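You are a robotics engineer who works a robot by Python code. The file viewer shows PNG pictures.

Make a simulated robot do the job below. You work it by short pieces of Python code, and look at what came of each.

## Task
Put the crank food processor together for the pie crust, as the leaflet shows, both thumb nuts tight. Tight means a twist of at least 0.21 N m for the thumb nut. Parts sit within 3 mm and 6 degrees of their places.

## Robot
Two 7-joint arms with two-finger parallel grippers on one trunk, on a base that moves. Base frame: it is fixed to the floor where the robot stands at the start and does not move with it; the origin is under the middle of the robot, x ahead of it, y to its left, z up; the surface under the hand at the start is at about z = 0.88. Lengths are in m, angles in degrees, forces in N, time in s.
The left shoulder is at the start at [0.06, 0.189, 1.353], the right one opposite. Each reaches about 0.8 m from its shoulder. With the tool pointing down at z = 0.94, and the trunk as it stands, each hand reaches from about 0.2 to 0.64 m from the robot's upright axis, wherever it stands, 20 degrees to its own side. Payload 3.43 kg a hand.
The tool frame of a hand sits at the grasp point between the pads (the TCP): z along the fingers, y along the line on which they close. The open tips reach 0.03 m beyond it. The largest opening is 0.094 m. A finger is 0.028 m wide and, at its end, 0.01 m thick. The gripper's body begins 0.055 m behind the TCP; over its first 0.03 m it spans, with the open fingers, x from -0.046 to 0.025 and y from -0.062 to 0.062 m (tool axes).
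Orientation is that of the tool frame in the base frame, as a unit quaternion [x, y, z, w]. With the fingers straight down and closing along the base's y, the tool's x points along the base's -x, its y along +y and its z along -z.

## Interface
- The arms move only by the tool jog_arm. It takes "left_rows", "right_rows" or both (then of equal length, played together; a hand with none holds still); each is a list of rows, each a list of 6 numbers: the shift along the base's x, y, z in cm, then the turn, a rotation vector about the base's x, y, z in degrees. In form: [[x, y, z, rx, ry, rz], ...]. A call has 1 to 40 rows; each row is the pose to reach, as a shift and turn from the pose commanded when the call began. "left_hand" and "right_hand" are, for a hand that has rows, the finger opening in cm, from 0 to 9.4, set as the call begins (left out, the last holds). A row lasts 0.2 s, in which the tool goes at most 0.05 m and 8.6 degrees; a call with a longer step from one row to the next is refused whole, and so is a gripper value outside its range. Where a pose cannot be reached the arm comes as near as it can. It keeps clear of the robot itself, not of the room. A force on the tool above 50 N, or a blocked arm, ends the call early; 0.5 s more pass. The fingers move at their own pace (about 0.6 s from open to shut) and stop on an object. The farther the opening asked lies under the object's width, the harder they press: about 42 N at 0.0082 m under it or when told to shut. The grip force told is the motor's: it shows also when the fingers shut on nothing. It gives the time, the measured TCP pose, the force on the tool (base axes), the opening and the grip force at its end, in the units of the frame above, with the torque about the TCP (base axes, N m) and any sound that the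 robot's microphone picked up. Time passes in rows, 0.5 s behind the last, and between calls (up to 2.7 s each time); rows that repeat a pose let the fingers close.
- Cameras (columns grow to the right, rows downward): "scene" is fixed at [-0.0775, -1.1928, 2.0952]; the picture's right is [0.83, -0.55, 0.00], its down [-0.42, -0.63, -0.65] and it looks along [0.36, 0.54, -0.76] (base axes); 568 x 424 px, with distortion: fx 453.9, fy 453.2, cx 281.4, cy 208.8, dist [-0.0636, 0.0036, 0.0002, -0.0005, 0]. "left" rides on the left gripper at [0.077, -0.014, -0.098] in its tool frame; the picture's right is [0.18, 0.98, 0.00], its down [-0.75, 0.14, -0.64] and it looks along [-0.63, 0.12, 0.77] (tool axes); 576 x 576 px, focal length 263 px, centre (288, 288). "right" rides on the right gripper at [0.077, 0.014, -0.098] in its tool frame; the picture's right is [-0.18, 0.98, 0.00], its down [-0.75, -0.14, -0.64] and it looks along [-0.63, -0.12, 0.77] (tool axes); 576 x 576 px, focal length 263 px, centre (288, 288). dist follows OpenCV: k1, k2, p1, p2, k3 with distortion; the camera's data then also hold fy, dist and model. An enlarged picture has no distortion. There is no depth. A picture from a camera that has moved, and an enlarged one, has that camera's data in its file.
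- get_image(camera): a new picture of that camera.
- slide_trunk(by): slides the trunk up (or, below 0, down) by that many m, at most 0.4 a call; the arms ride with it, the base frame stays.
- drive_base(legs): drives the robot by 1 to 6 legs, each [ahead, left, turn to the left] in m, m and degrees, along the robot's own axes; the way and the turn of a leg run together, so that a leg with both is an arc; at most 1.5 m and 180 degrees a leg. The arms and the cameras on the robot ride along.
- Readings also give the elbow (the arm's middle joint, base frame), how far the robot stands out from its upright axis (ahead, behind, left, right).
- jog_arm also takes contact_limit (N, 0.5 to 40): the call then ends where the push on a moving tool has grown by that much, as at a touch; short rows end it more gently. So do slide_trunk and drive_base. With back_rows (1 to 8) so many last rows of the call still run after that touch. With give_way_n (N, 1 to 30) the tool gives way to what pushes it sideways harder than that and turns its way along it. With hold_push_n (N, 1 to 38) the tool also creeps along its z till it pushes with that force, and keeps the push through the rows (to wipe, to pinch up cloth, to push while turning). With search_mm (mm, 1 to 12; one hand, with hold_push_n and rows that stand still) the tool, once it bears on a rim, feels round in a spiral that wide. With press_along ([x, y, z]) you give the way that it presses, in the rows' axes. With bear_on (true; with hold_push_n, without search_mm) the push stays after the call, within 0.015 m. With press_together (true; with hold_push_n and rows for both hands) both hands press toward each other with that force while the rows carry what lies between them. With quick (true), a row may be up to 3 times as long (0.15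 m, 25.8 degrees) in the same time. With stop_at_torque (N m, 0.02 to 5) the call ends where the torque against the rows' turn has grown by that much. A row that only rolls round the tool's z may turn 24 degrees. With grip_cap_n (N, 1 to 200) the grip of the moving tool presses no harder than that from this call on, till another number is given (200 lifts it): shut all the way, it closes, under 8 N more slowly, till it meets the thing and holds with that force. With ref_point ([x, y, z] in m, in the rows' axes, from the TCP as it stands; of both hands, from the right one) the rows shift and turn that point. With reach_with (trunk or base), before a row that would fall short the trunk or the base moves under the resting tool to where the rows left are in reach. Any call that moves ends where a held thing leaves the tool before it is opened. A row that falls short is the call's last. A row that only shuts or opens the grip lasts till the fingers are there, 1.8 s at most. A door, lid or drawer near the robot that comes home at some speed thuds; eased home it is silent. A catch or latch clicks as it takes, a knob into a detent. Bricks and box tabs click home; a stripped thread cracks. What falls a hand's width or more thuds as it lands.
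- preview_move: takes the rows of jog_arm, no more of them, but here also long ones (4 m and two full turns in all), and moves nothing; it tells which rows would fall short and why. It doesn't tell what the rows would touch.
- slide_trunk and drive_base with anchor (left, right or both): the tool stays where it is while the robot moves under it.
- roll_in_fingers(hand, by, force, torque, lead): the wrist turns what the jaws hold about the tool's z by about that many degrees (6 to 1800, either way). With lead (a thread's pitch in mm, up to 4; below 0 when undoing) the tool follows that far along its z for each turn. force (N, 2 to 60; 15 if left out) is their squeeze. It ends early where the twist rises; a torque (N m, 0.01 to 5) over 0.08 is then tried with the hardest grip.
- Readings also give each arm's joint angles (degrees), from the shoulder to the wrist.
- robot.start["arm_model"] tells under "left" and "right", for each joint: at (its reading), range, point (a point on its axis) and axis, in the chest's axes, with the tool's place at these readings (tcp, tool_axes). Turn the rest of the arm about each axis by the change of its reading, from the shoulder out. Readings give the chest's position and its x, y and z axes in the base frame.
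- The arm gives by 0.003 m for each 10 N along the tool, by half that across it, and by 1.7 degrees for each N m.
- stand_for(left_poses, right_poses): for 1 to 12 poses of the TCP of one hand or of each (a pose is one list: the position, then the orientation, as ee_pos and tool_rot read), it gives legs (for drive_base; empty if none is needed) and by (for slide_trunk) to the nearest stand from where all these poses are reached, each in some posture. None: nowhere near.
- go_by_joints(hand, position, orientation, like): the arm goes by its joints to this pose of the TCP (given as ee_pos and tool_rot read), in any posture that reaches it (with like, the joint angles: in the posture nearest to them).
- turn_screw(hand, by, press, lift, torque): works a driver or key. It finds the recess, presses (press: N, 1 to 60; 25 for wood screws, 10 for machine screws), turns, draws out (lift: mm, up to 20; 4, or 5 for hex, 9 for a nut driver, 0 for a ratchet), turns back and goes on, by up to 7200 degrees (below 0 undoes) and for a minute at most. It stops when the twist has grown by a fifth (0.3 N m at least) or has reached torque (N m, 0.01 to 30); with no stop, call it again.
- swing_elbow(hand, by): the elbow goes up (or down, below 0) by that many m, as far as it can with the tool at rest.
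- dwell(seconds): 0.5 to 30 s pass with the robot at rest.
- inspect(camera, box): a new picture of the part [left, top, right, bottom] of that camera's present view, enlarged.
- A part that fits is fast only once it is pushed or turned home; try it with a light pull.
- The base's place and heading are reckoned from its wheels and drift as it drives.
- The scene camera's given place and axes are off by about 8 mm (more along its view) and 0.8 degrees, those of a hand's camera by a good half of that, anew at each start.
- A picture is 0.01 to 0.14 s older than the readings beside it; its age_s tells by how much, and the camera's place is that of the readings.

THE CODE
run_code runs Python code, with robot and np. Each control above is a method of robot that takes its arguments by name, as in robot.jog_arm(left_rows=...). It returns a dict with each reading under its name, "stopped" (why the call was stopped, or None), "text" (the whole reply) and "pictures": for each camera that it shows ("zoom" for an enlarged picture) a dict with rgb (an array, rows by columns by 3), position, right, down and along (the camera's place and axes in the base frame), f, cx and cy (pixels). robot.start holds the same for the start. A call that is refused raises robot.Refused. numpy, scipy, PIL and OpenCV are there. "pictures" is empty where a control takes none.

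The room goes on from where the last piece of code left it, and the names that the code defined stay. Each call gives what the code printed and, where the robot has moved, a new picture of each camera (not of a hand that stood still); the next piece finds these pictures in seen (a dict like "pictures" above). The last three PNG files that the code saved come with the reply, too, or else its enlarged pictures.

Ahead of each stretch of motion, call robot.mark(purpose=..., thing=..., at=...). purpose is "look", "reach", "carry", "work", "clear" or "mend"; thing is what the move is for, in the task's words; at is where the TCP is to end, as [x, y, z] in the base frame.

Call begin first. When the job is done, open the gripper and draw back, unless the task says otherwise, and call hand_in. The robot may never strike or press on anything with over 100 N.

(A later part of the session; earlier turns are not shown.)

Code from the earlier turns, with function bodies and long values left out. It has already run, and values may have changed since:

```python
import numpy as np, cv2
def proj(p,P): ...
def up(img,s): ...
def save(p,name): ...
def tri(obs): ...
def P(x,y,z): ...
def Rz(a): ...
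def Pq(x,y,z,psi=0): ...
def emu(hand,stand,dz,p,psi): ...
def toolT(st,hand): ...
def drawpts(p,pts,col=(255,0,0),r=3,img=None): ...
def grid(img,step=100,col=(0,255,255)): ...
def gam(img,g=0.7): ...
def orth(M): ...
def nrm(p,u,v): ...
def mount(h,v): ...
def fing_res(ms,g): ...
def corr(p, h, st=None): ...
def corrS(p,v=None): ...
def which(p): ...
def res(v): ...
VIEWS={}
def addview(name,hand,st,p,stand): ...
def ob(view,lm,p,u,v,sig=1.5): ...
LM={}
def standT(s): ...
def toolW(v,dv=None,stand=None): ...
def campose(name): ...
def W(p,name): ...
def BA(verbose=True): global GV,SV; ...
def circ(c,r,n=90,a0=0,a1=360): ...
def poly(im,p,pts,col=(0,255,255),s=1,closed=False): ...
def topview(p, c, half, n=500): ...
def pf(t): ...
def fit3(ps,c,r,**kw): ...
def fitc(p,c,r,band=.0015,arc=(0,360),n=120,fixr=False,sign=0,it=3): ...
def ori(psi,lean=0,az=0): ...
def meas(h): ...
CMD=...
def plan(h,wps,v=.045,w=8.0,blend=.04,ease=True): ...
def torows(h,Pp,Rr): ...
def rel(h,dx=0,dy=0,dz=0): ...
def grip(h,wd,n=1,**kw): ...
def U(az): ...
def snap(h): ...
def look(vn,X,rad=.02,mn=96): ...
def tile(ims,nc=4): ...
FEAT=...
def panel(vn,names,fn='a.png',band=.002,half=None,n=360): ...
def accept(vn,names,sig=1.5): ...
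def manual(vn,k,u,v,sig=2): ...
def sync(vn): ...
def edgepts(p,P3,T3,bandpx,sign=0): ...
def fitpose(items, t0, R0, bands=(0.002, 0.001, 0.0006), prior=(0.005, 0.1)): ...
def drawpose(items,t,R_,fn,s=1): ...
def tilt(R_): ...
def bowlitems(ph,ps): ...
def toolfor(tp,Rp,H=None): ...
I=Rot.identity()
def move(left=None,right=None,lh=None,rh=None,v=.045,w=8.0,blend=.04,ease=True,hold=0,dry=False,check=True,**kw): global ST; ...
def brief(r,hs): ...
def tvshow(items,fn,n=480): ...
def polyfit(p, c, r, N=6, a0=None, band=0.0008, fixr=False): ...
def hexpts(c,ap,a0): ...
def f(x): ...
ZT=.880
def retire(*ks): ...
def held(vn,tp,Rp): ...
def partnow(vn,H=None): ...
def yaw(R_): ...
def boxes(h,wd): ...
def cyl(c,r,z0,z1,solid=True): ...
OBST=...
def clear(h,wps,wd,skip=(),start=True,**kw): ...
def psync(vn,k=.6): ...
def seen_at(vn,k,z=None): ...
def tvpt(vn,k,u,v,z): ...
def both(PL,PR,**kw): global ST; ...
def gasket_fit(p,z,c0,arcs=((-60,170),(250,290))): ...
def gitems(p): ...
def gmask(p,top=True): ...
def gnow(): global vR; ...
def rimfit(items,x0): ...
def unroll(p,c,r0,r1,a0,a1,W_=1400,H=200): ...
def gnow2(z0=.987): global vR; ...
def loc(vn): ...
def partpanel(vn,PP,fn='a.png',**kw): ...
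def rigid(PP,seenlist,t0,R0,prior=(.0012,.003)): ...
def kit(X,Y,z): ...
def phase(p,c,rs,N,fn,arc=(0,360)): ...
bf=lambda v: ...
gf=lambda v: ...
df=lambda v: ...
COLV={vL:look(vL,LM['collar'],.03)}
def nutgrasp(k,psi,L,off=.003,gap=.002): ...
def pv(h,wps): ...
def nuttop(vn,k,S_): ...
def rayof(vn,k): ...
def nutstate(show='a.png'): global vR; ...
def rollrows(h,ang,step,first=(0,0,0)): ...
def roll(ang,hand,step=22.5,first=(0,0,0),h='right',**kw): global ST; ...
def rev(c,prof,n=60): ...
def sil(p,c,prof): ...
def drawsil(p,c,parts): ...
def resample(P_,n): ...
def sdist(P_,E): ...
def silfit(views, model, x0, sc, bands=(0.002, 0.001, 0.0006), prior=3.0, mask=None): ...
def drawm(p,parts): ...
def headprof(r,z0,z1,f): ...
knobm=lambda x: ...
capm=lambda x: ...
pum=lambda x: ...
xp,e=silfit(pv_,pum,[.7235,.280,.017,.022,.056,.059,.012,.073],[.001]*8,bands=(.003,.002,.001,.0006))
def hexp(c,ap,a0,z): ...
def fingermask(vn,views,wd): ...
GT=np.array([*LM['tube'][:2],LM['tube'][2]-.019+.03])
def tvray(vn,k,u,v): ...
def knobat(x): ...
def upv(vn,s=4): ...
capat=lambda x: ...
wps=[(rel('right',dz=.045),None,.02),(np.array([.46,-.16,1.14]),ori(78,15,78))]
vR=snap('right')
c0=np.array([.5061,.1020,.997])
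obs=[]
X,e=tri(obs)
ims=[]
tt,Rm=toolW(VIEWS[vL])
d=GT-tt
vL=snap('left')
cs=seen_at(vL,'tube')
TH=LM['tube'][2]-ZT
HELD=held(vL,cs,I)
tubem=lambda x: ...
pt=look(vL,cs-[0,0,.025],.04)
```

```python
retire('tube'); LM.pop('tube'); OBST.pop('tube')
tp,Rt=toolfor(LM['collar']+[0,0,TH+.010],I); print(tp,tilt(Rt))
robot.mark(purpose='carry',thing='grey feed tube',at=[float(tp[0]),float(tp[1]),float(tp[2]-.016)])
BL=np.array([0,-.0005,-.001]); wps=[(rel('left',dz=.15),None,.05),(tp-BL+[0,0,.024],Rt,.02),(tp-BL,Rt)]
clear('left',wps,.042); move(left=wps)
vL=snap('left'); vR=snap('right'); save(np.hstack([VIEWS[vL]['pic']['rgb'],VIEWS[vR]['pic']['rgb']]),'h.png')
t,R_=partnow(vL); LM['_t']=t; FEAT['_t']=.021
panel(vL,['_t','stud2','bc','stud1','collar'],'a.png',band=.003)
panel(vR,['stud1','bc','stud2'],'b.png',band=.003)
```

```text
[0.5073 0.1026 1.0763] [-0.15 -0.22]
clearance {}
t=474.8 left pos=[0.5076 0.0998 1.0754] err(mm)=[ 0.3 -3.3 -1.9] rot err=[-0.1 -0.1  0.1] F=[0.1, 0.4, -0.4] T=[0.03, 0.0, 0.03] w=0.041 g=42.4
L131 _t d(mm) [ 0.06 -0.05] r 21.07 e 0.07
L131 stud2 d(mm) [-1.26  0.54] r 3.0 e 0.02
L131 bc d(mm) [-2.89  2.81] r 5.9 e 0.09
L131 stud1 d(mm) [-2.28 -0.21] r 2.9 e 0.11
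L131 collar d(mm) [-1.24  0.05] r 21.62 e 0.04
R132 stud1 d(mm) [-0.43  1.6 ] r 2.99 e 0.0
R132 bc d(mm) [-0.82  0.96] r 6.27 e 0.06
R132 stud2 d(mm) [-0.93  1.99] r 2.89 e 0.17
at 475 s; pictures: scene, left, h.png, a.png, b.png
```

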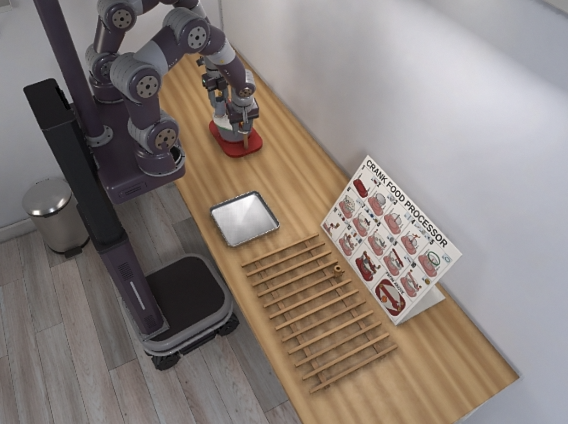

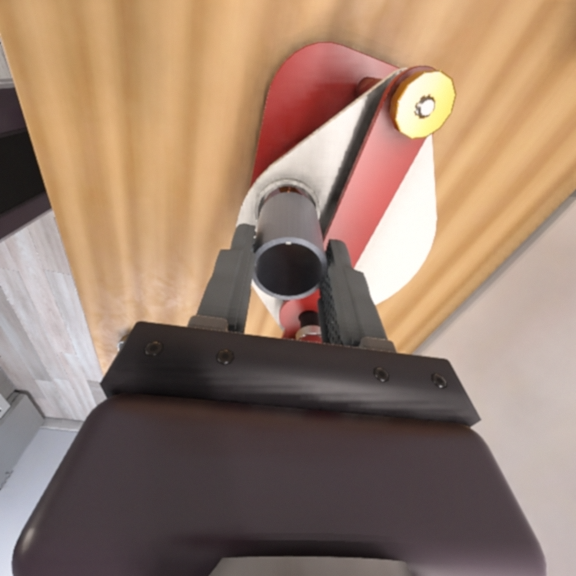

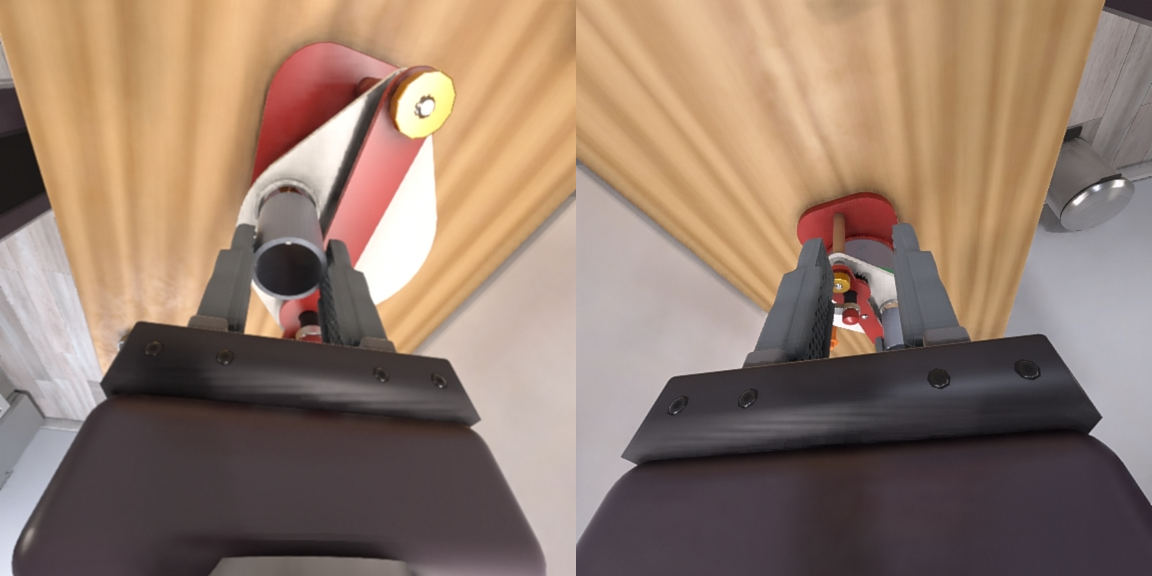

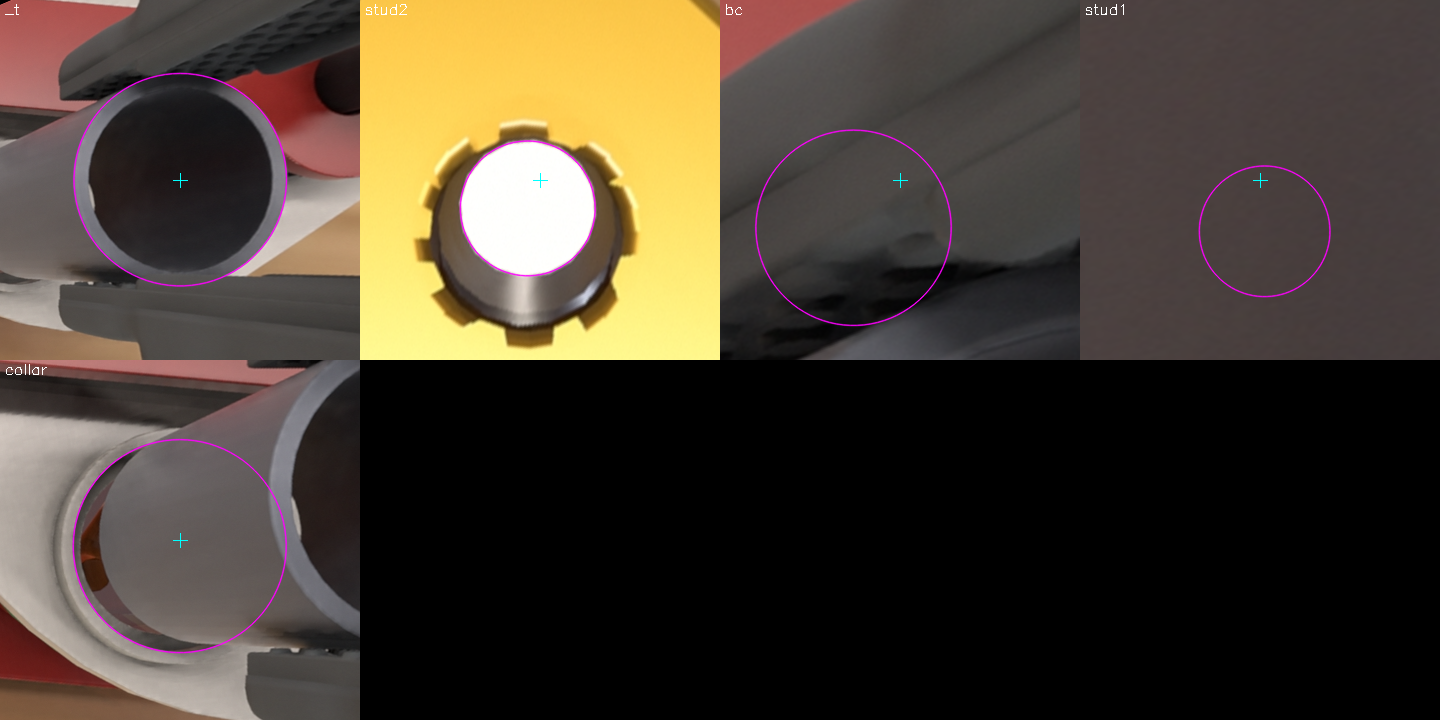

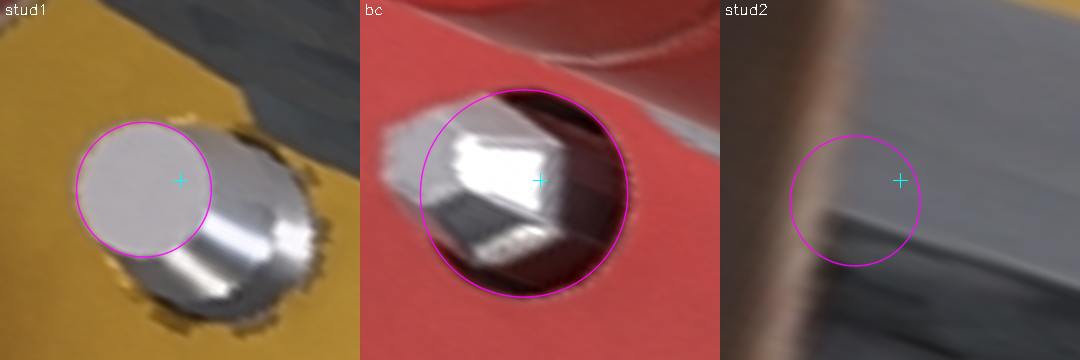

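```python
def tubestate():
    global vL
    panel(vL,['stud2'],'b.png',band=.003); accept(vL,['stud2']); loc(vL)
    t,R_=partnow(vL); b=t+R_.apply([0,0,-TH]); pz=look(vL,LM['collar']+[0,.008,.003],.024)
    cb,rb,eb=fitc(pz,b,.021,band=.0006,arc=(25,165),fixr=True); cc,rc,ec=fitc(pz,LM['collar'],.0215,band=.0006,arc=(35,155),fixr=True)
    im=pz['rgb'].copy(); poly(im,pz,circ(cb,.021),(0,255,255)); poly(im,pz,circ(cc,.0215),(255,0,255)); save(up(im,1.5),'a.png')
    print('foot',b,'seen-foot',(cb-b)*1000,'collar seen',(cc-LM['collar'])*1000,'need',(LM['collar']-b)*1000,(cc-cb)*1000,tilt(R_)); return LM['collar']-b,cc-cb
d1,d2=tubestate()
```

```text
L131 stud2 d(mm) [-1.26  0.54] r 3.0 e 0.03
loc L131 [ 0.98 -0.49  0.39  0.03 -0.23 -0.36] res [0.3]
foot [0.5088 0.0996 1.0058] seen-foot [-0.2762  0.7216  0.    ] collar seen [-0.251  -0.3997  0.    ] need [-1.3955  2.7292 -8.969 ] [-1.3704  1.608  -8.969 ] [-0.23  0.12]
at 475 s; pictures: b.png, a.png
```

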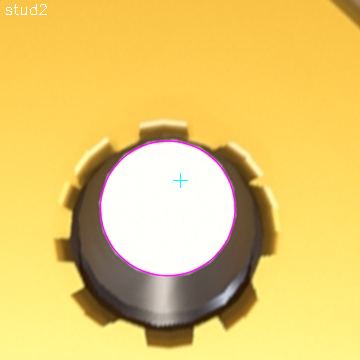

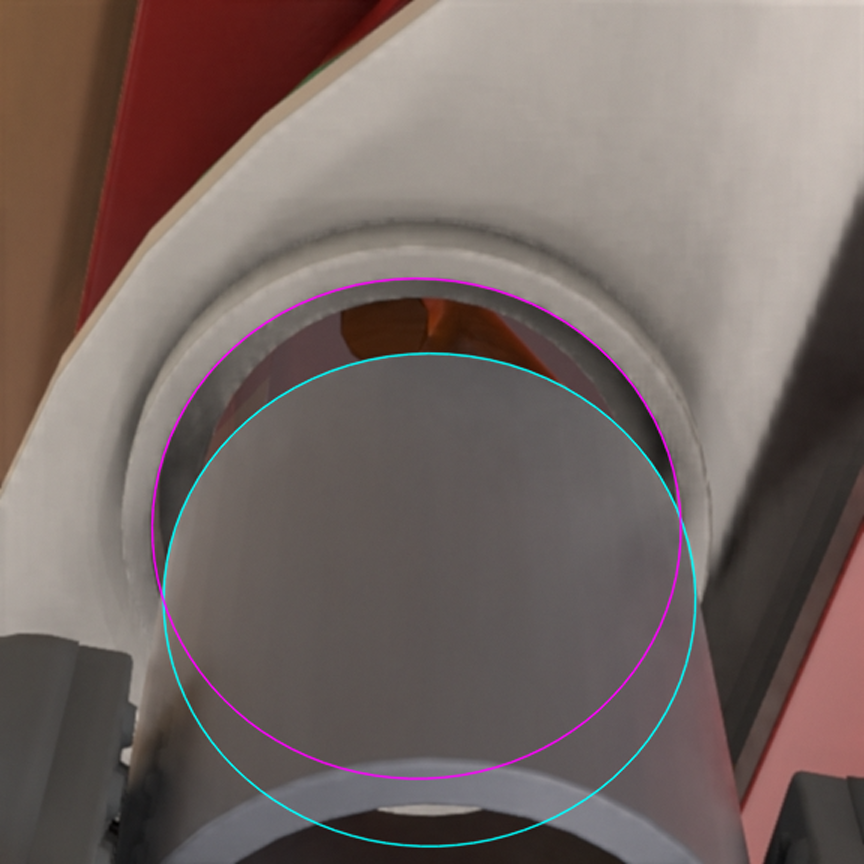

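```python
move(left=[(rel('left',-.0009,.0013,-.006),None)],v=.004)
vL=snap('left'); d1,d2=tubestate()
```

```text
t=475.7 left pos=[0.5063 0.1045 1.0689] err(mm)=[-0.1  0.1 -2.4] rot err=[-0.2 -0.1  0.1] F=[-0.6, -0.2, -1.3] T=[0.02, -0.02, -0.02] w=0.041 g=42.2
L133 stud2 d(mm) [-1.37  2.23] r 2.99 e 0.02
loc L133 [ 1.04 -2.13  0.46 -0.06 -0.23 -0.52] res [0.5]
foot [0.5074 0.1016 1.0003] seen-foot [-0.2597  0.6988  0.    ] collar seen [-0.2416 -0.3211  0.    ] need [-0.0634  0.6567 -3.5336] [-0.0453 -0.3632 -3.5336] [-0.07  0.14]
at 476 s; pictures: scene, left, b.png, a.png
```

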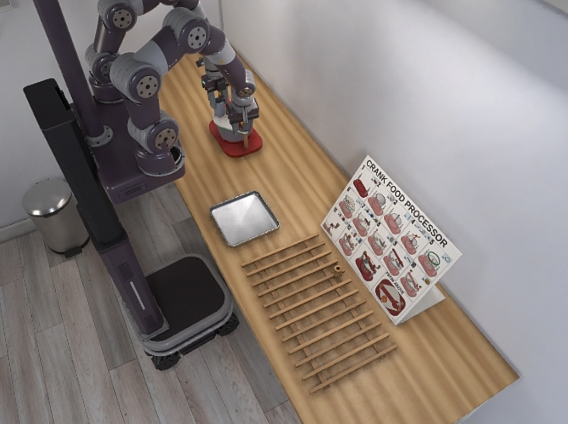

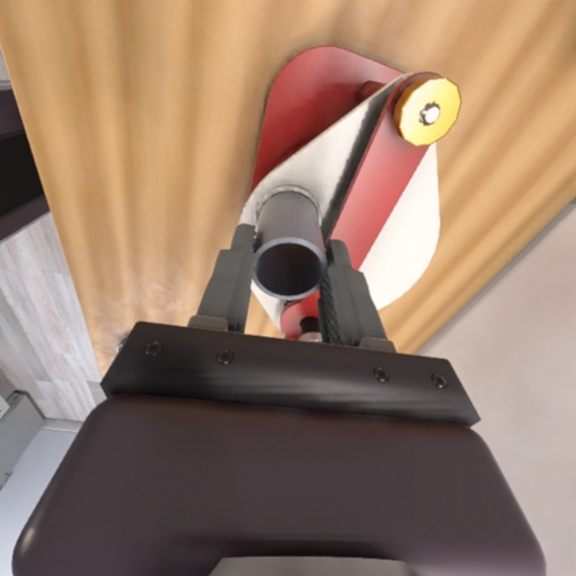

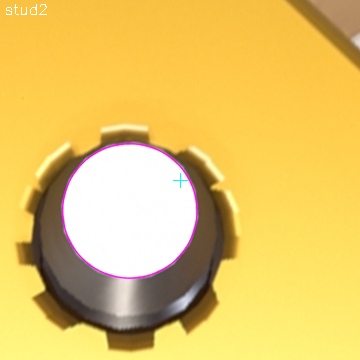

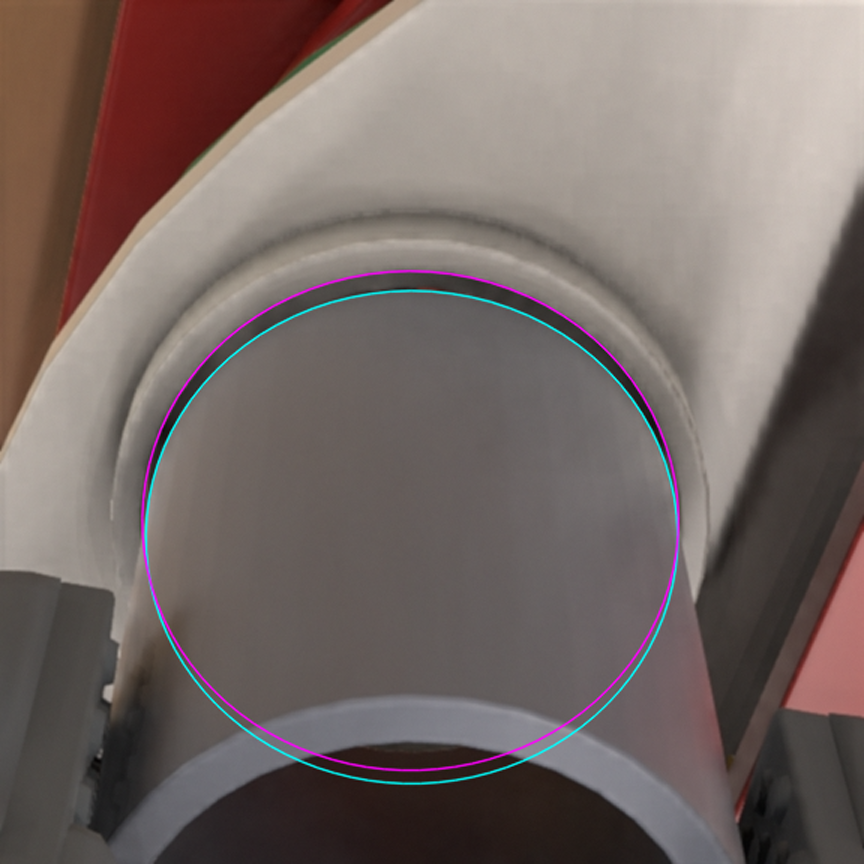

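```python
move(left=[(rel('left',0,0,-.0115),None)],v=.0015,contact_limit=4,ease=False)
vL=snap('left'); d1,d2=tubestate()
```

```text
t=477.1 left pos=[0.5067 0.1027 1.0685] err(mm)=[ 0.3 -1.7  0. ] rot err=[-0.2 -0.1  0.1] F=[0.7, 0.3, -0.1] T=[0.0, 0.02, 0.02] w=0.041 g=41.9
  stopped in row 4 (left hand): the force on the tool changed by as much as was asked; the commanded pose now lies on the row's line, as far along as the tool got
L134 stud2 d(mm) [-0.7   0.41] r 3.01 e 0.02
loc L134 [ 0.52 -0.37  0.25  0.02 -0.13 -0.23] res [0.2]
foot [0.5072 0.1022 0.9985] seen-foot [-0.3464  0.3493  0.    ] collar seen [-0.363  -0.2999  0.    ] need [ 0.2056  0.0533 -1.6795] [ 0.189  -0.596  -1.6795] [-0.13  0.12]
at 477 s; pictures: scene, b.png, a.png
```

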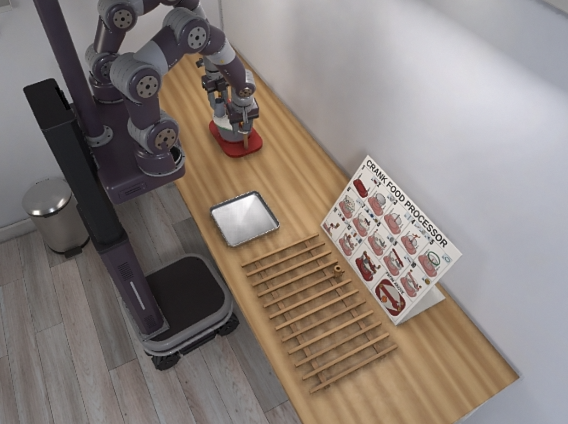

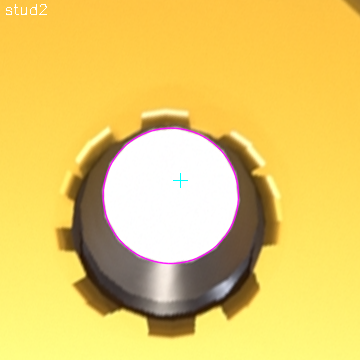

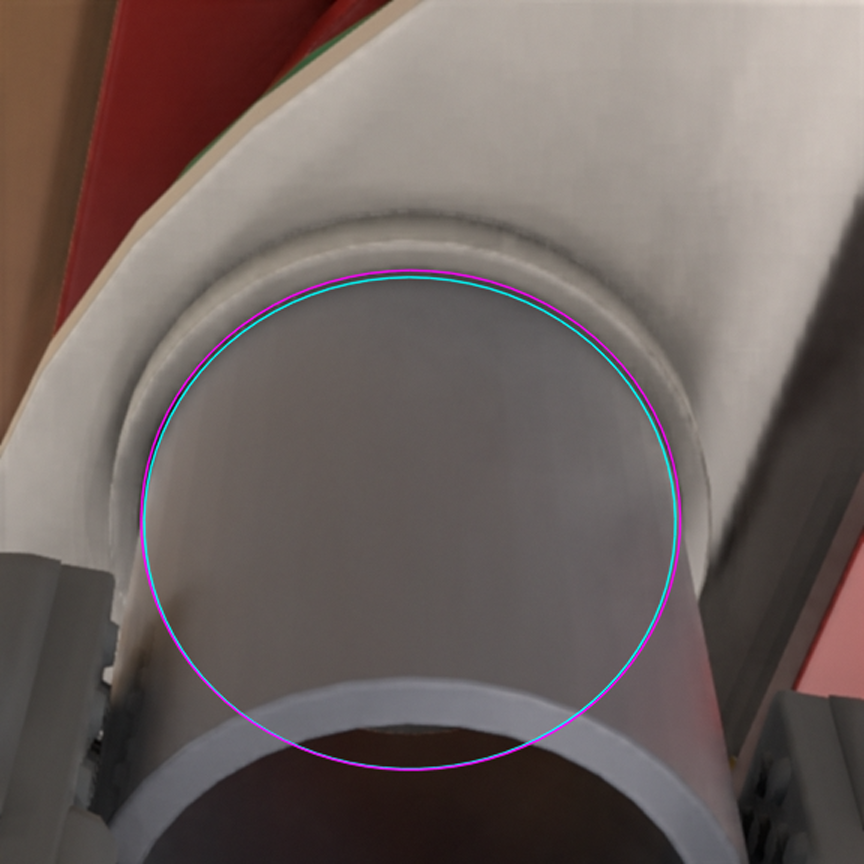

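```python
vR=snap('right'); panel(vR,['stud1','bc'],'b.png',band=.003); accept(vR,['stud1','bc']); loc(vR)
pz=look(vR,LM['collar']+[0,-.008,.003],.02,mn=48); ps=look('S',LM['collar'],.005)
save(np.hstack([up(gam(pz['rgb'],.8),1.5),cv2.resize(ps['rgb'][130:290,204:364],(864,864),interpolation=cv2.INTER_CUBIC)]),'a.png')
```

```text
R135 stud1 d(mm) [-0.14  1.45] r 3.0 e 0.05
R135 bc d(mm) [-0.54  0.79] r 6.27 e 0.06
loc R135 [ 0.39 -0.57 -0.32 -0.14 -0.11 -0.5 ] res [0.8 0.6]
at 477 s; pictures: b.png, a.png
```

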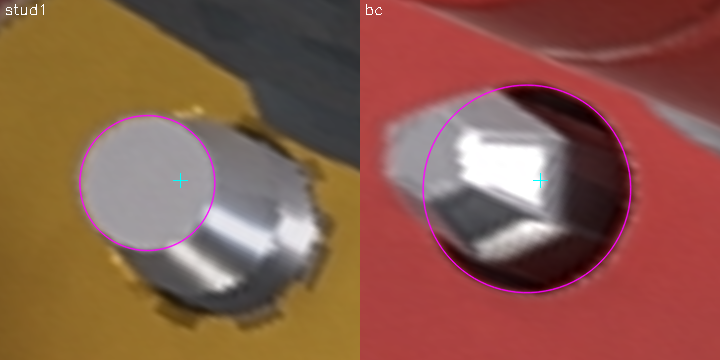

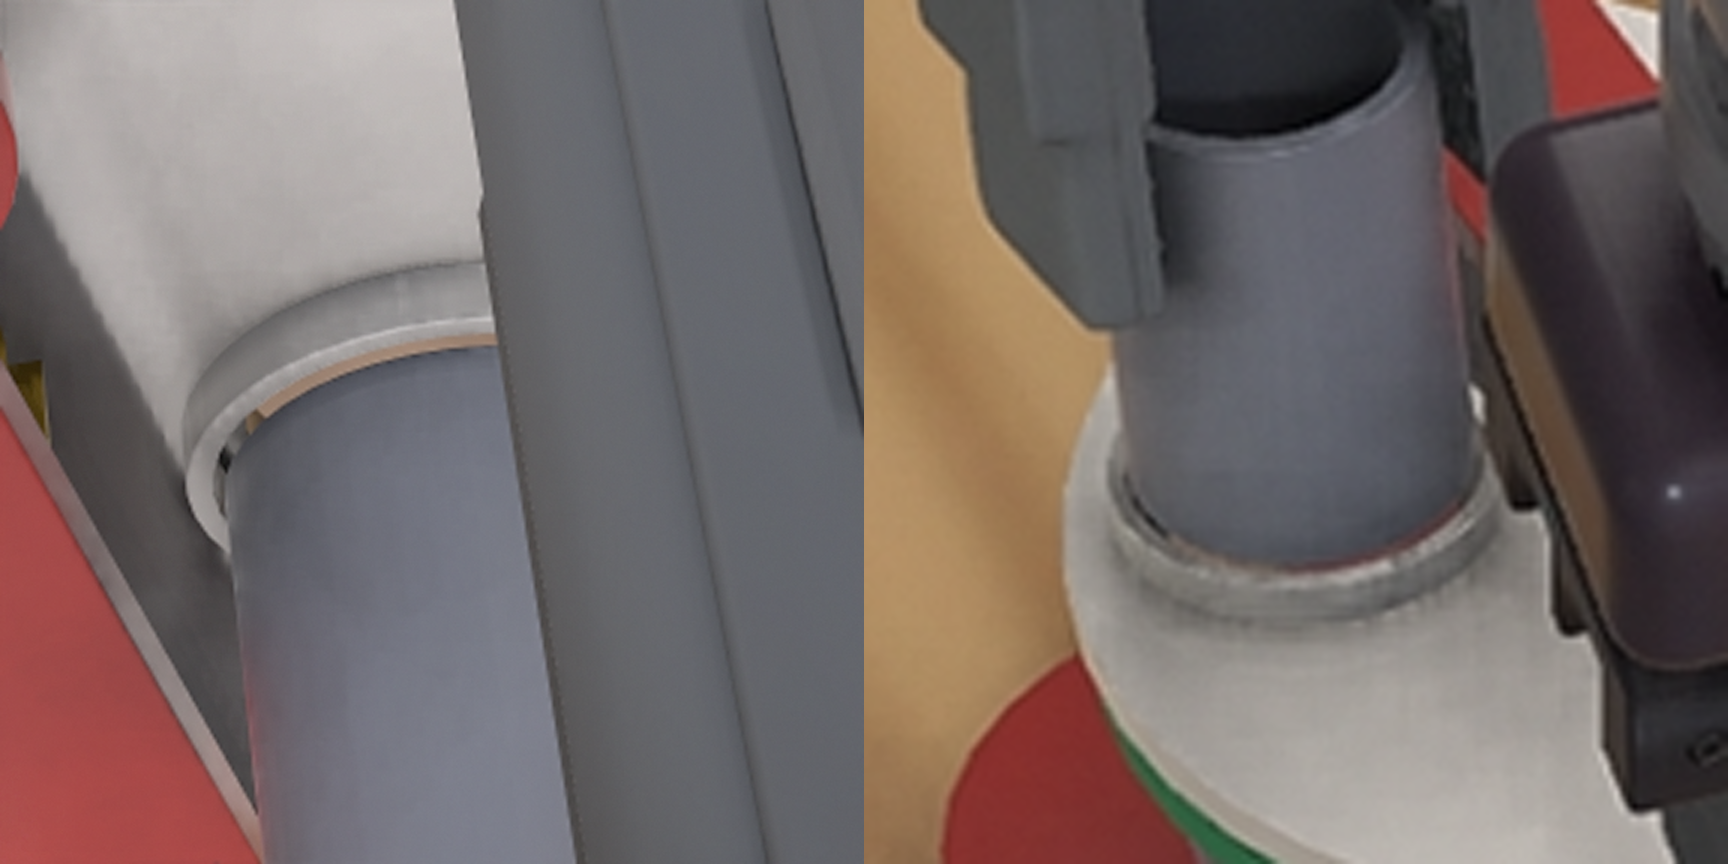

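```python
robot.mark(purpose='work',thing='grey feed tube',at=[float(x) for x in rel('left',dz=-.007)])
ST=r=robot.jog_arm(left_rows=[[0,-.02,0,0,0,0]]*3,hold_push_n=14,search_mm=2); CMD['left']=meas('left'); brief(r,['left'])
vL=snap('left'); d1,d2=tubestate()
vR=snap('right'); save(up(gam(look(vR,LM['collar']+[0,-.008,.003],.02,mn=48)['rgb'],.8),1.2),'b.png')
```

```text
t=481.4 left pos=[0.507  0.1034 1.0616] err(mm)=[0. 0. 0.] rot err=[0. 0. 0.] F=[0.3, -0.6, -0.1] T=[-0.03, -0.09, -0.02] w=0.041 g=42.3
  the left tool went since the first touch: [0.0004, -0.0007, -0.0058] | heard: snap | stopped in row 3 (left hand): it sank and bears again, or is held from two sides; the commanded pose is now the measured one
L136 stud2 d(mm) [-1.22  2.13] r 2.98 e 0.02
loc L136 [ 0.9  -2.04  0.43 -0.02 -0.19 -0.49] res [0.5]
foot [0.5077 0.1016 0.9913] seen-foot [ 0.0661 -0.3191  0.    ] collar seen [ 0.0925 -0.0684  0.    ] need [-0.3819  0.6484  5.4745] [-0.3555  0.8992  5.4745] [-0.2  -0.25]
at 481 s; pictures: scene, left, a.png, b.png
```

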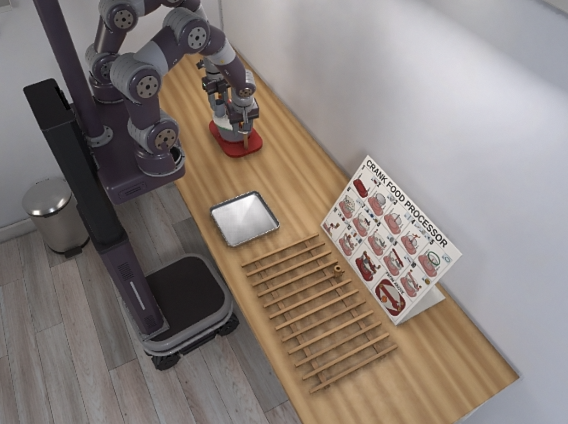

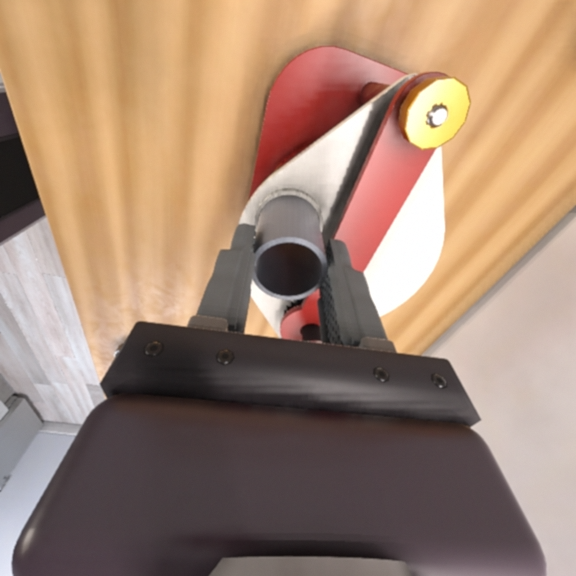

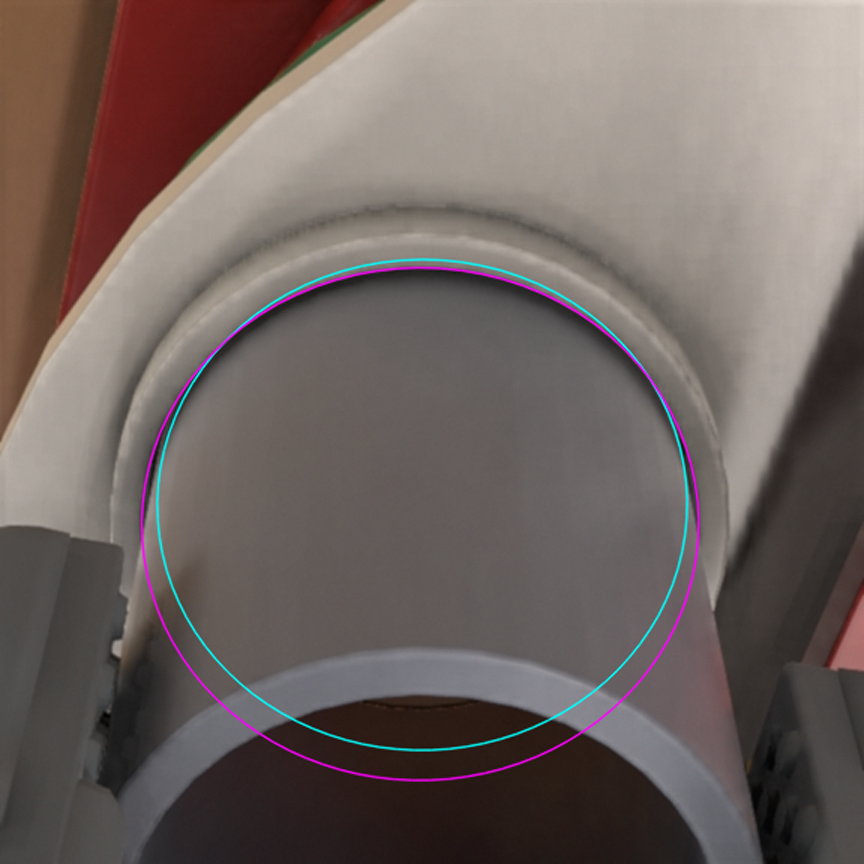

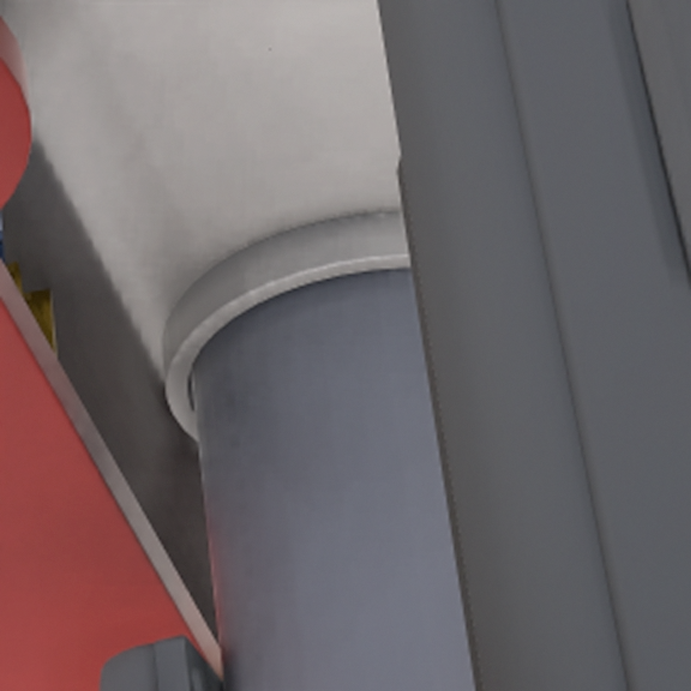

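```python
t,R_=partnow(vL); LM['_t']=t; panel(vL,['_t'],'a.png',band=.002); TT=seen_at(vL,'_t'); print(TT)
OBST['tube']=cyl(LM['collar'],.021,.991,1.05); OBST.pop('pusher')
def pugrasp(psi,L):
    R_=ori(psi,L,psi); X=np.array([xp[0],xp[1],ZT+xp[5]+.0018+.014*np.sin(np.radians(L))])+U(psi)*.001
    return X-R_.apply([0,0,.03]),R_
for L in (8,10,12,14):
    GU,RU=pugrasp(16,L)
    wL=[(rel('left',dz=.045),None,.02),(np.array([.62,.21,1.11]),ori(-25,L*.6,-5),.06),(GU+[-.008,-.003,.08],RU,.03),(GU+[0,0,.024],RU)]
    print(L,GU,end=' '); move(left=wL+[(GU,RU)],dry=True)
clear('left',wL+[(GU,RU)],.052,skip=('tube',))
```

```text
L136 _t d(mm) [0.07 0.05] r 21.07 e 0.04
[0.5076 0.1014 1.0496]
8 [0.7208 0.279  0.9721] 18 rows every row is in reach
10 [0.7198 0.2787 0.9724] 18 rows every row is in reach
12 [0.7188 0.2784 0.9727] 18 rows every row is in reach
14 [0.7178 0.2782 0.9729] 18 rows every row is in reach
clearance {'shaft': (28, 'f1', 0.0), 'bridge': (29, 'f1', 0.0), 'nutA': (29, 'cam', 0.98)}
at 481 s; pictures: scene, a.png
```

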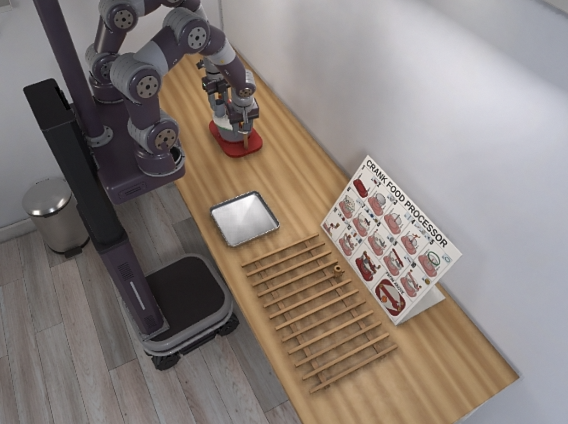

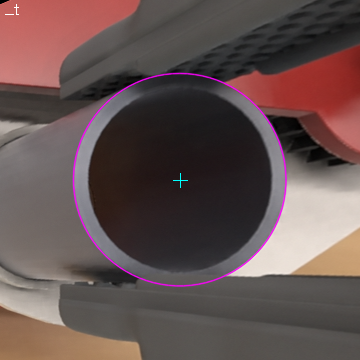

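```python
GU,RU=pugrasp(16,9)
wL=[(rel('left',dz=.045),None,.02),(np.array([.62,.21,1.11]),ori(-25,5.4,-5),.06),(GU+[-.008,-.003,.08],RU,.03),(GU+[0,0,.024],RU)]
robot.mark(purpose='clear',thing='grey feed tube',at=[float(x) for x in rel('left',dz=.045)])
grip('left',5.0)
vL=snap('left'); panel(vL,['stud2','_t'],'b.png',band=.003); accept(vL,['stud2']); loc(vL); LM['tt']=seen_at(vL,'_t'); FEAT['tt']=.021; print(LM['tt'])
robot.mark(purpose='reach',thing='orange pusher',at=[float(x) for x in GU])
move(left=wL)
vL=snap('left'); save(VIEWS[vL]['pic'],'h.png'); print(ST['chest position'])
pp_=look(vL,[xp[0],xp[1],ZT+.045],.04)
x_,e=silfit([pp_],lambda x:pum([*x,*xp[2:]]),xp[:2],[.001]*2,bands=(.003,.0015,.0006),mask=fingermask(vL,[pp_],.05)); tt,Rm=toolW(VIEWS[vL]); print(x_,e,tt)
save(drawm(pp_,pum([*x_,*xp[2:]])),'a.png')
```

```text
t=481.9 left pos=[0.5085 0.1024 1.0601] err(mm)=[ 1.5 -1.  -1.5] rot err=[0.  0.2 0. ] F=[0.3, 0.0, 0.0] T=[0.0, 0.01, 0.01] w=0.0502 g=0.0
L138 stud2 d(mm) [-1.06  0.85] r 2.96 e 0.02
L138 _t d(mm) [-0.58  1.09] r 20.96 e 0.04
loc L138 [ 0.79 -0.79  0.37  0.03 -0.16 -0.36] res [0.3]
[0.5078 0.1014 1.0496]
t=486.1 left pos=[0.7198 0.2784 0.9941] err(mm)=[-0.5 -0.5 -2.2] rot err=[0.2 0.2 0.1] F=[-0.5, 0.2, 0.2] T=[0.02, -0.02, 0.0] w=0.0502 g=0.0
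[0.091, -0.0741, 1.3411]
[0.7229 0.28  ] 0.19651775678078048 [0.7194 0.2784 0.9944]
at 486 s; pictures: scene, left, b.png, h.png, a.png
```

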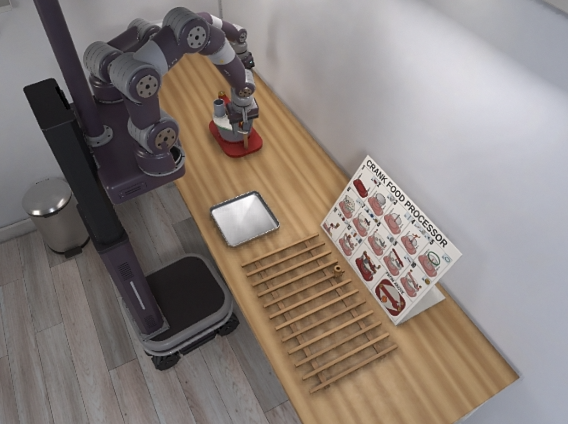

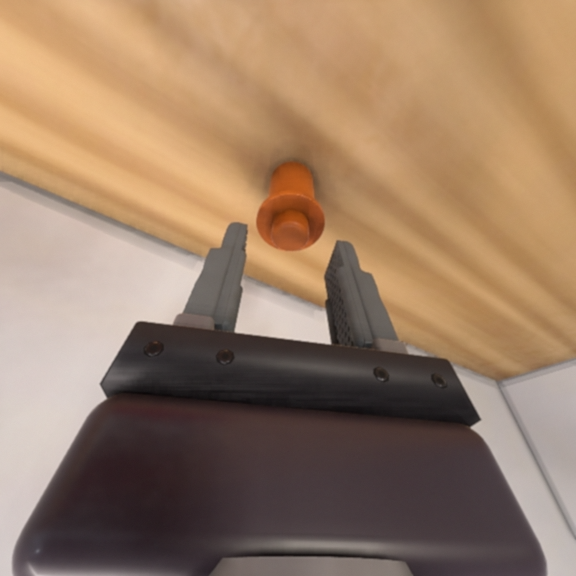

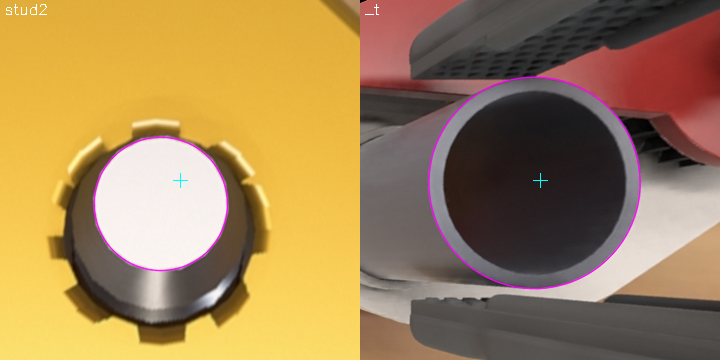

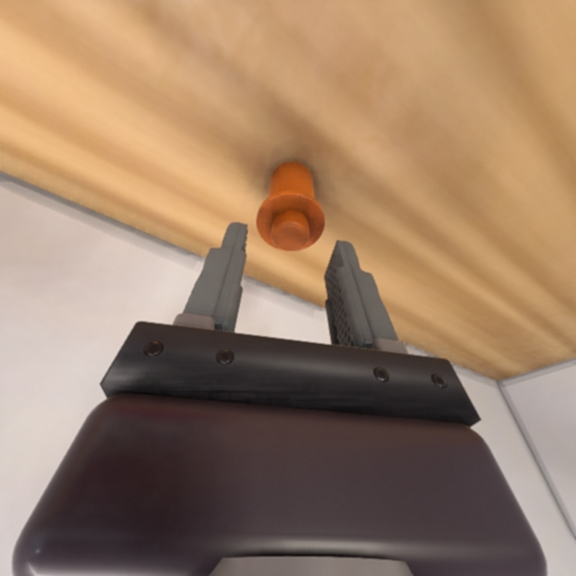

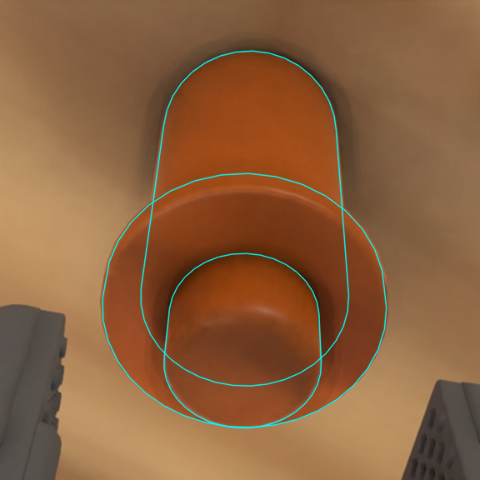

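```python
import inspect as _i
print(CMD['left'][0], meas('left')[0], GU, xp, x_, vL)
print(LM)
print(FEAT)
```

```text
<lambda> (x)
[0.7203 0.2789 0.9963] [0.7198 0.2784 0.9941] [0.7203 0.2789 0.9723] [0.7238 0.2799 0.0167 0.0225 0.0544 0.0586 0.0119 0.0729] [0.7229 0.28  ] L139
{'blue': array([0.5497, 0.0524, 1.0246]), 'br_h1': array([ 0.2533, -0.7236,  0.9009]), 'br_h2': array([ 0.3574, -0.7351,  0.901 ]), 'br_h3': array([ 0.4209, -0.7421,  0.901 ]), 'br_h4': array([ 0.4616, -0.7466,  0.901 ]), 'crankhex': array([0.5952, 0.3057, 0.8866]), 'crankpin': array([0.638 , 0.3405, 0.9041]), 'gold': array([ 0.5427, -0.355 ,  0.8886]), 'greyblade': array([0.7466, 0.0151, 0.8839]), 'leafBL': array([ 0.5628, -0.4834,  0.8843]), 'leafBR': array([ 0.5255, -0.9022,  0.885 ]), 'lid_c': array([0.5521, 0.0752, 1.037 ]), 'lid_h2': array([ 0.543 , -0.0294,  1.0373]), 'lid_p1': array([0.5499, 0.0494, 1.0499]), 'lid_p2': array([0.5466, 0.0115, 1.05  ]), 'orange': array([ 0.5247, -0.2265,  0.8672]), 'orange_tip': array([ 0.5528, -0.1746,  0.8692]), 'orange_tip2': array([ 0.4968, -0.2784,  0.8692]), 'sh1': array([ 0.5417, -0.0279,  0.9849]), 'sh2': array([0.5602, 0.1812, 0.9849]), 'sp1': array([0.4497, 0.2896, 0.8928]), 'sp2': array([0.4942, 0.283 , 0.8927]), 'stud1': array([ 0.5416, -0.0279,  1.0275]), 'stud2': array([0.5602, 0.1812, 1.0275]), 'white': array([0.6974, 0.1554, 0.8636]), 'holder': array([ 0.4899, -0.6692,  0.9178]), 'old_bowlboss': array([ 0.6634, -0.3493,  0.9035]), 'old_shafttop': array([ 0.4897, -0.6691,  1.0071]), 'shaft': array([0.5509, 0.0766, 1.0135]), 'old14_greyblade': array([0.7469, 0.015 , 0.9128]), 'old17_white': array([0.6974, 0.1552, 0.8929]), 'old17_shaft': array([0.5503, 0.0762, 1.0141]), 'old19_orange': array([ 0.5247, -0.2266,  0.8968]), 'old19_orange_tip':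 array([ 0.5528, -0.1747,  0.8988]), 'old19_orange_tip2': array([ 0.4969, -0.2784,  0.8987]), 'gasket': array([ 0.355 , -0.5746,  0.8747]), 'old23_gasket': array([ 0.355 , -0.5746,  0.904 ]), 'old25_shaft': array([0.5502, 0.0763, 0.9846]), 'otip': array([0.6   , 0.0432, 0.9717]), 'seat': array([0.5509, 0.0766, 0.9053]), 'lid_h1': array([0.5613, 0.1798, 1.0366]), 'collar': array([0.5074, 0.1023, 0.9968]), 'old33_lid_h1': array([ 0.2493, -0.8486,  0.9009]), 'old33_lid_c': array([ 0.3535, -0.8602,  0.901 ]), 'old33_lid_h2': array([ 0.4578, -0.8718,  0.9009]), 'old33_lid_p1': array([ 0.3795, -0.863 ,  0.9139]), 'old33_lid_p2': array([ 0.4171, -0.8671,  0.9138]), 'old33_collar': array([ 0.3266, -0.9047,  0.8795]), 'old43_gold': array([ 0.5427, -0.355 ,  0.8886]), 'old43_shaft': array([0.5514, 0.077 , 1.0133]), 'old43_otip': array([0.6   , 0.0432, 0.9717]), 'pin1': array([0.5489, 0.0508, 1.004 ]), 'pin2': array([0.5458, 0.0134, 1.004 ]), 'old46_blue': array([ 0.6117, -0.1064,  0.8889]), 'old52_biggear': array([0.3951, 0.0528, 0.9348]), 'old59_sp2': array([0.4942, 0.283 , 0.8927]), '_sp': array([0.5606, 0.1828, 1.0669]), '_hex': array([0.5453, 0.0129, 1.0467]), 'old60_pin1': array([0.5492, 0.0513, 1.004 ]), 'old60_pin2': array([0.5458, 0.0134, 1.004 ]), 'old64_sp1': array([0.4497, 0.2896, 0.8928]), 'old70_br_h1': array([ 0.2533, -0.7236,  0.9009]), 'old70_br_h2': array([ 0.3574, -0.7351,  0.901 ]), 'old70_br_h3': array([ 0.4209, -0.7421,  0.901 ]), 'old70_br_h4': array([ 0.4616, -0.7466,  0.901 ]), 'b1': array([0.5607, 0.1807, 1.0119]), 'b2': array([0.5515, 0.0762, 1.0117]), 'b3': array([0.5459, 0.0126, 1.0115]), 'b4': array([ 0.5423, -0.0283,  1.0114]), 'old76_nut1': array([ 0.7385, -0.1141,  0.8928]), '_n': array([ 0.5416, -0.0279,  1.0246]), 'bc': array([0.5505, 0.076 , 1.0112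]), 'old93_nut2': array([ 0.7632, -0.2175,  0.8929]), 'hex': array([0.5455, 0.0122, 1.0467]), 'old105_crankhex': array([0.5952, 0.3057, 0.8866]), 'old105_crankpin': array([0.638 , 0.3405, 0.9041]), '_h': array([0.5459, 0.0106, 1.0611]), 'cpin': array([ 0.5924, -0.019 ,  1.0541]), 'old111_bc': array([0.5509, 0.0766, 1.0112]), 'old130_collar': array([0.5061, 0.1027, 0.999 ]), 'old131_tube': array([0.3335, 0.164 , 0.9383]), '_t': array([0.5075, 0.1014, 1.0496]), 'tt': array([0.5078, 0.1014, 1.0496])}
{'bowlboss': 0.009, 'white': 0.01, 'sp1': 0.0078, 'sp2': 0.0078, 'greyblade': 0.0119, 'orange': 0.0119, 'orange_tip': 0.0037, 'orange_tip2': 0.0037, 'gold': 0.0092, 'blue': 0.0043, 'nut1': 0.0043, 'nut2': 0.0043, 'tube': 0.021, 'crankhex': 0.012, 'stud1': 0.003, 'stud2': 0.003, 'sh1': 0.0077, 'sh2': 0.0077, 'br_h1': 0.005, 'br_h2': 0.0064, 'br_h3': 0.01, 'br_h4': 0.005, 'lid_c': 0.0065, 'lid_h2': 0.0049, 'lid_p1': 0.0023, 'lid_p2': 0.0023, 'crankpin': 0.0025, 'lid_h1': 0.0049, 'collar': 0.0215, 'pin1': 0.0024, 'pin2': 0.0024, 'shaft': 0.0027, '_sp': 0.0077, '_hex': 0.0043, 'b1': 0.0049, 'b2': 0.0064, 'b3': 0.0099, 'b4': 0.0049, '_n': 0.0043, 'bc': 0.0064, '_h': 0.012, 'cpin': 0.0028, 'hex': 0.0045, '_t': 0.021, 'tt': 0.021}
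at 486 s; pictures: none, as the robot has not moved
```

```python
robot.mark(purpose='reach',thing='pusher',at=[float(v) for v in GU])
r=move(left=[(GU.copy(),RU)],lh=3.6,contact_limit=6)
print(brief(r) if 'brief' in globals() else r['text'])
print(meas('left')[0])
```

```text
t=487.5 left pos=[0.7203 0.2783 0.971 ] err(mm)=[-0.  -0.6 -1.3] rot err=[0.1 0.2 0.1] F=[0.1, 1.3, 0.6] T=[0.02, 0.02, 0.0] w=0.0363 g=0.1
Traceback (most recent call last):
  File "code200", line 3, in <module>
    print(brief(r) if 'brief' in globals() else r['text'])
          ~~~~~^^^
TypeError: brief() missing 1 required positional argument: 'hs'
at 488 s; pictures: scene, left
```

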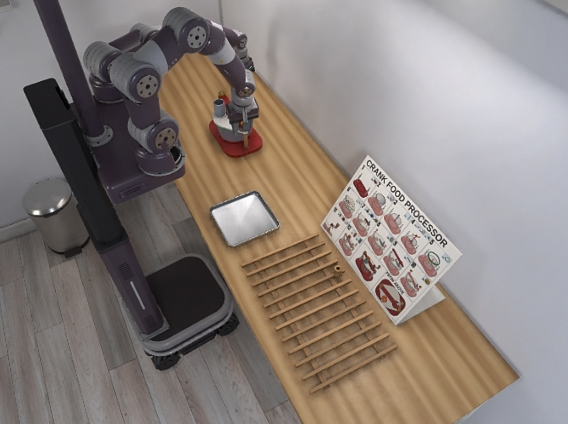

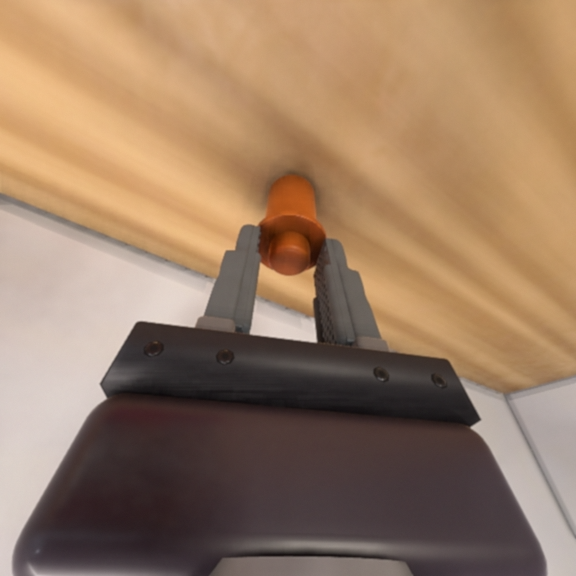

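```python
vL=snap('left')
pp_=look(vL,np.array([*x_,0.93]),0.05)
print(type(pp_), pp_.keys() if hasattr(pp_,'keys') else None)
res=silfit([pp_],lambda x:pum([*x,*xp[2:]]),list(x_),[0.001,0.001],mask=fingermask(vL,[pp_],0.036))
print(res)
```

```text
<class 'dict'> dict_keys(['position', 'right', 'down', 'along', 'f', 'cx', 'cy', 'age_s', 'rgb'])
(array([0.7234, 0.2805]), 0.1223957577629719)
at 488 s; pictures: 1845_zoom.png
```

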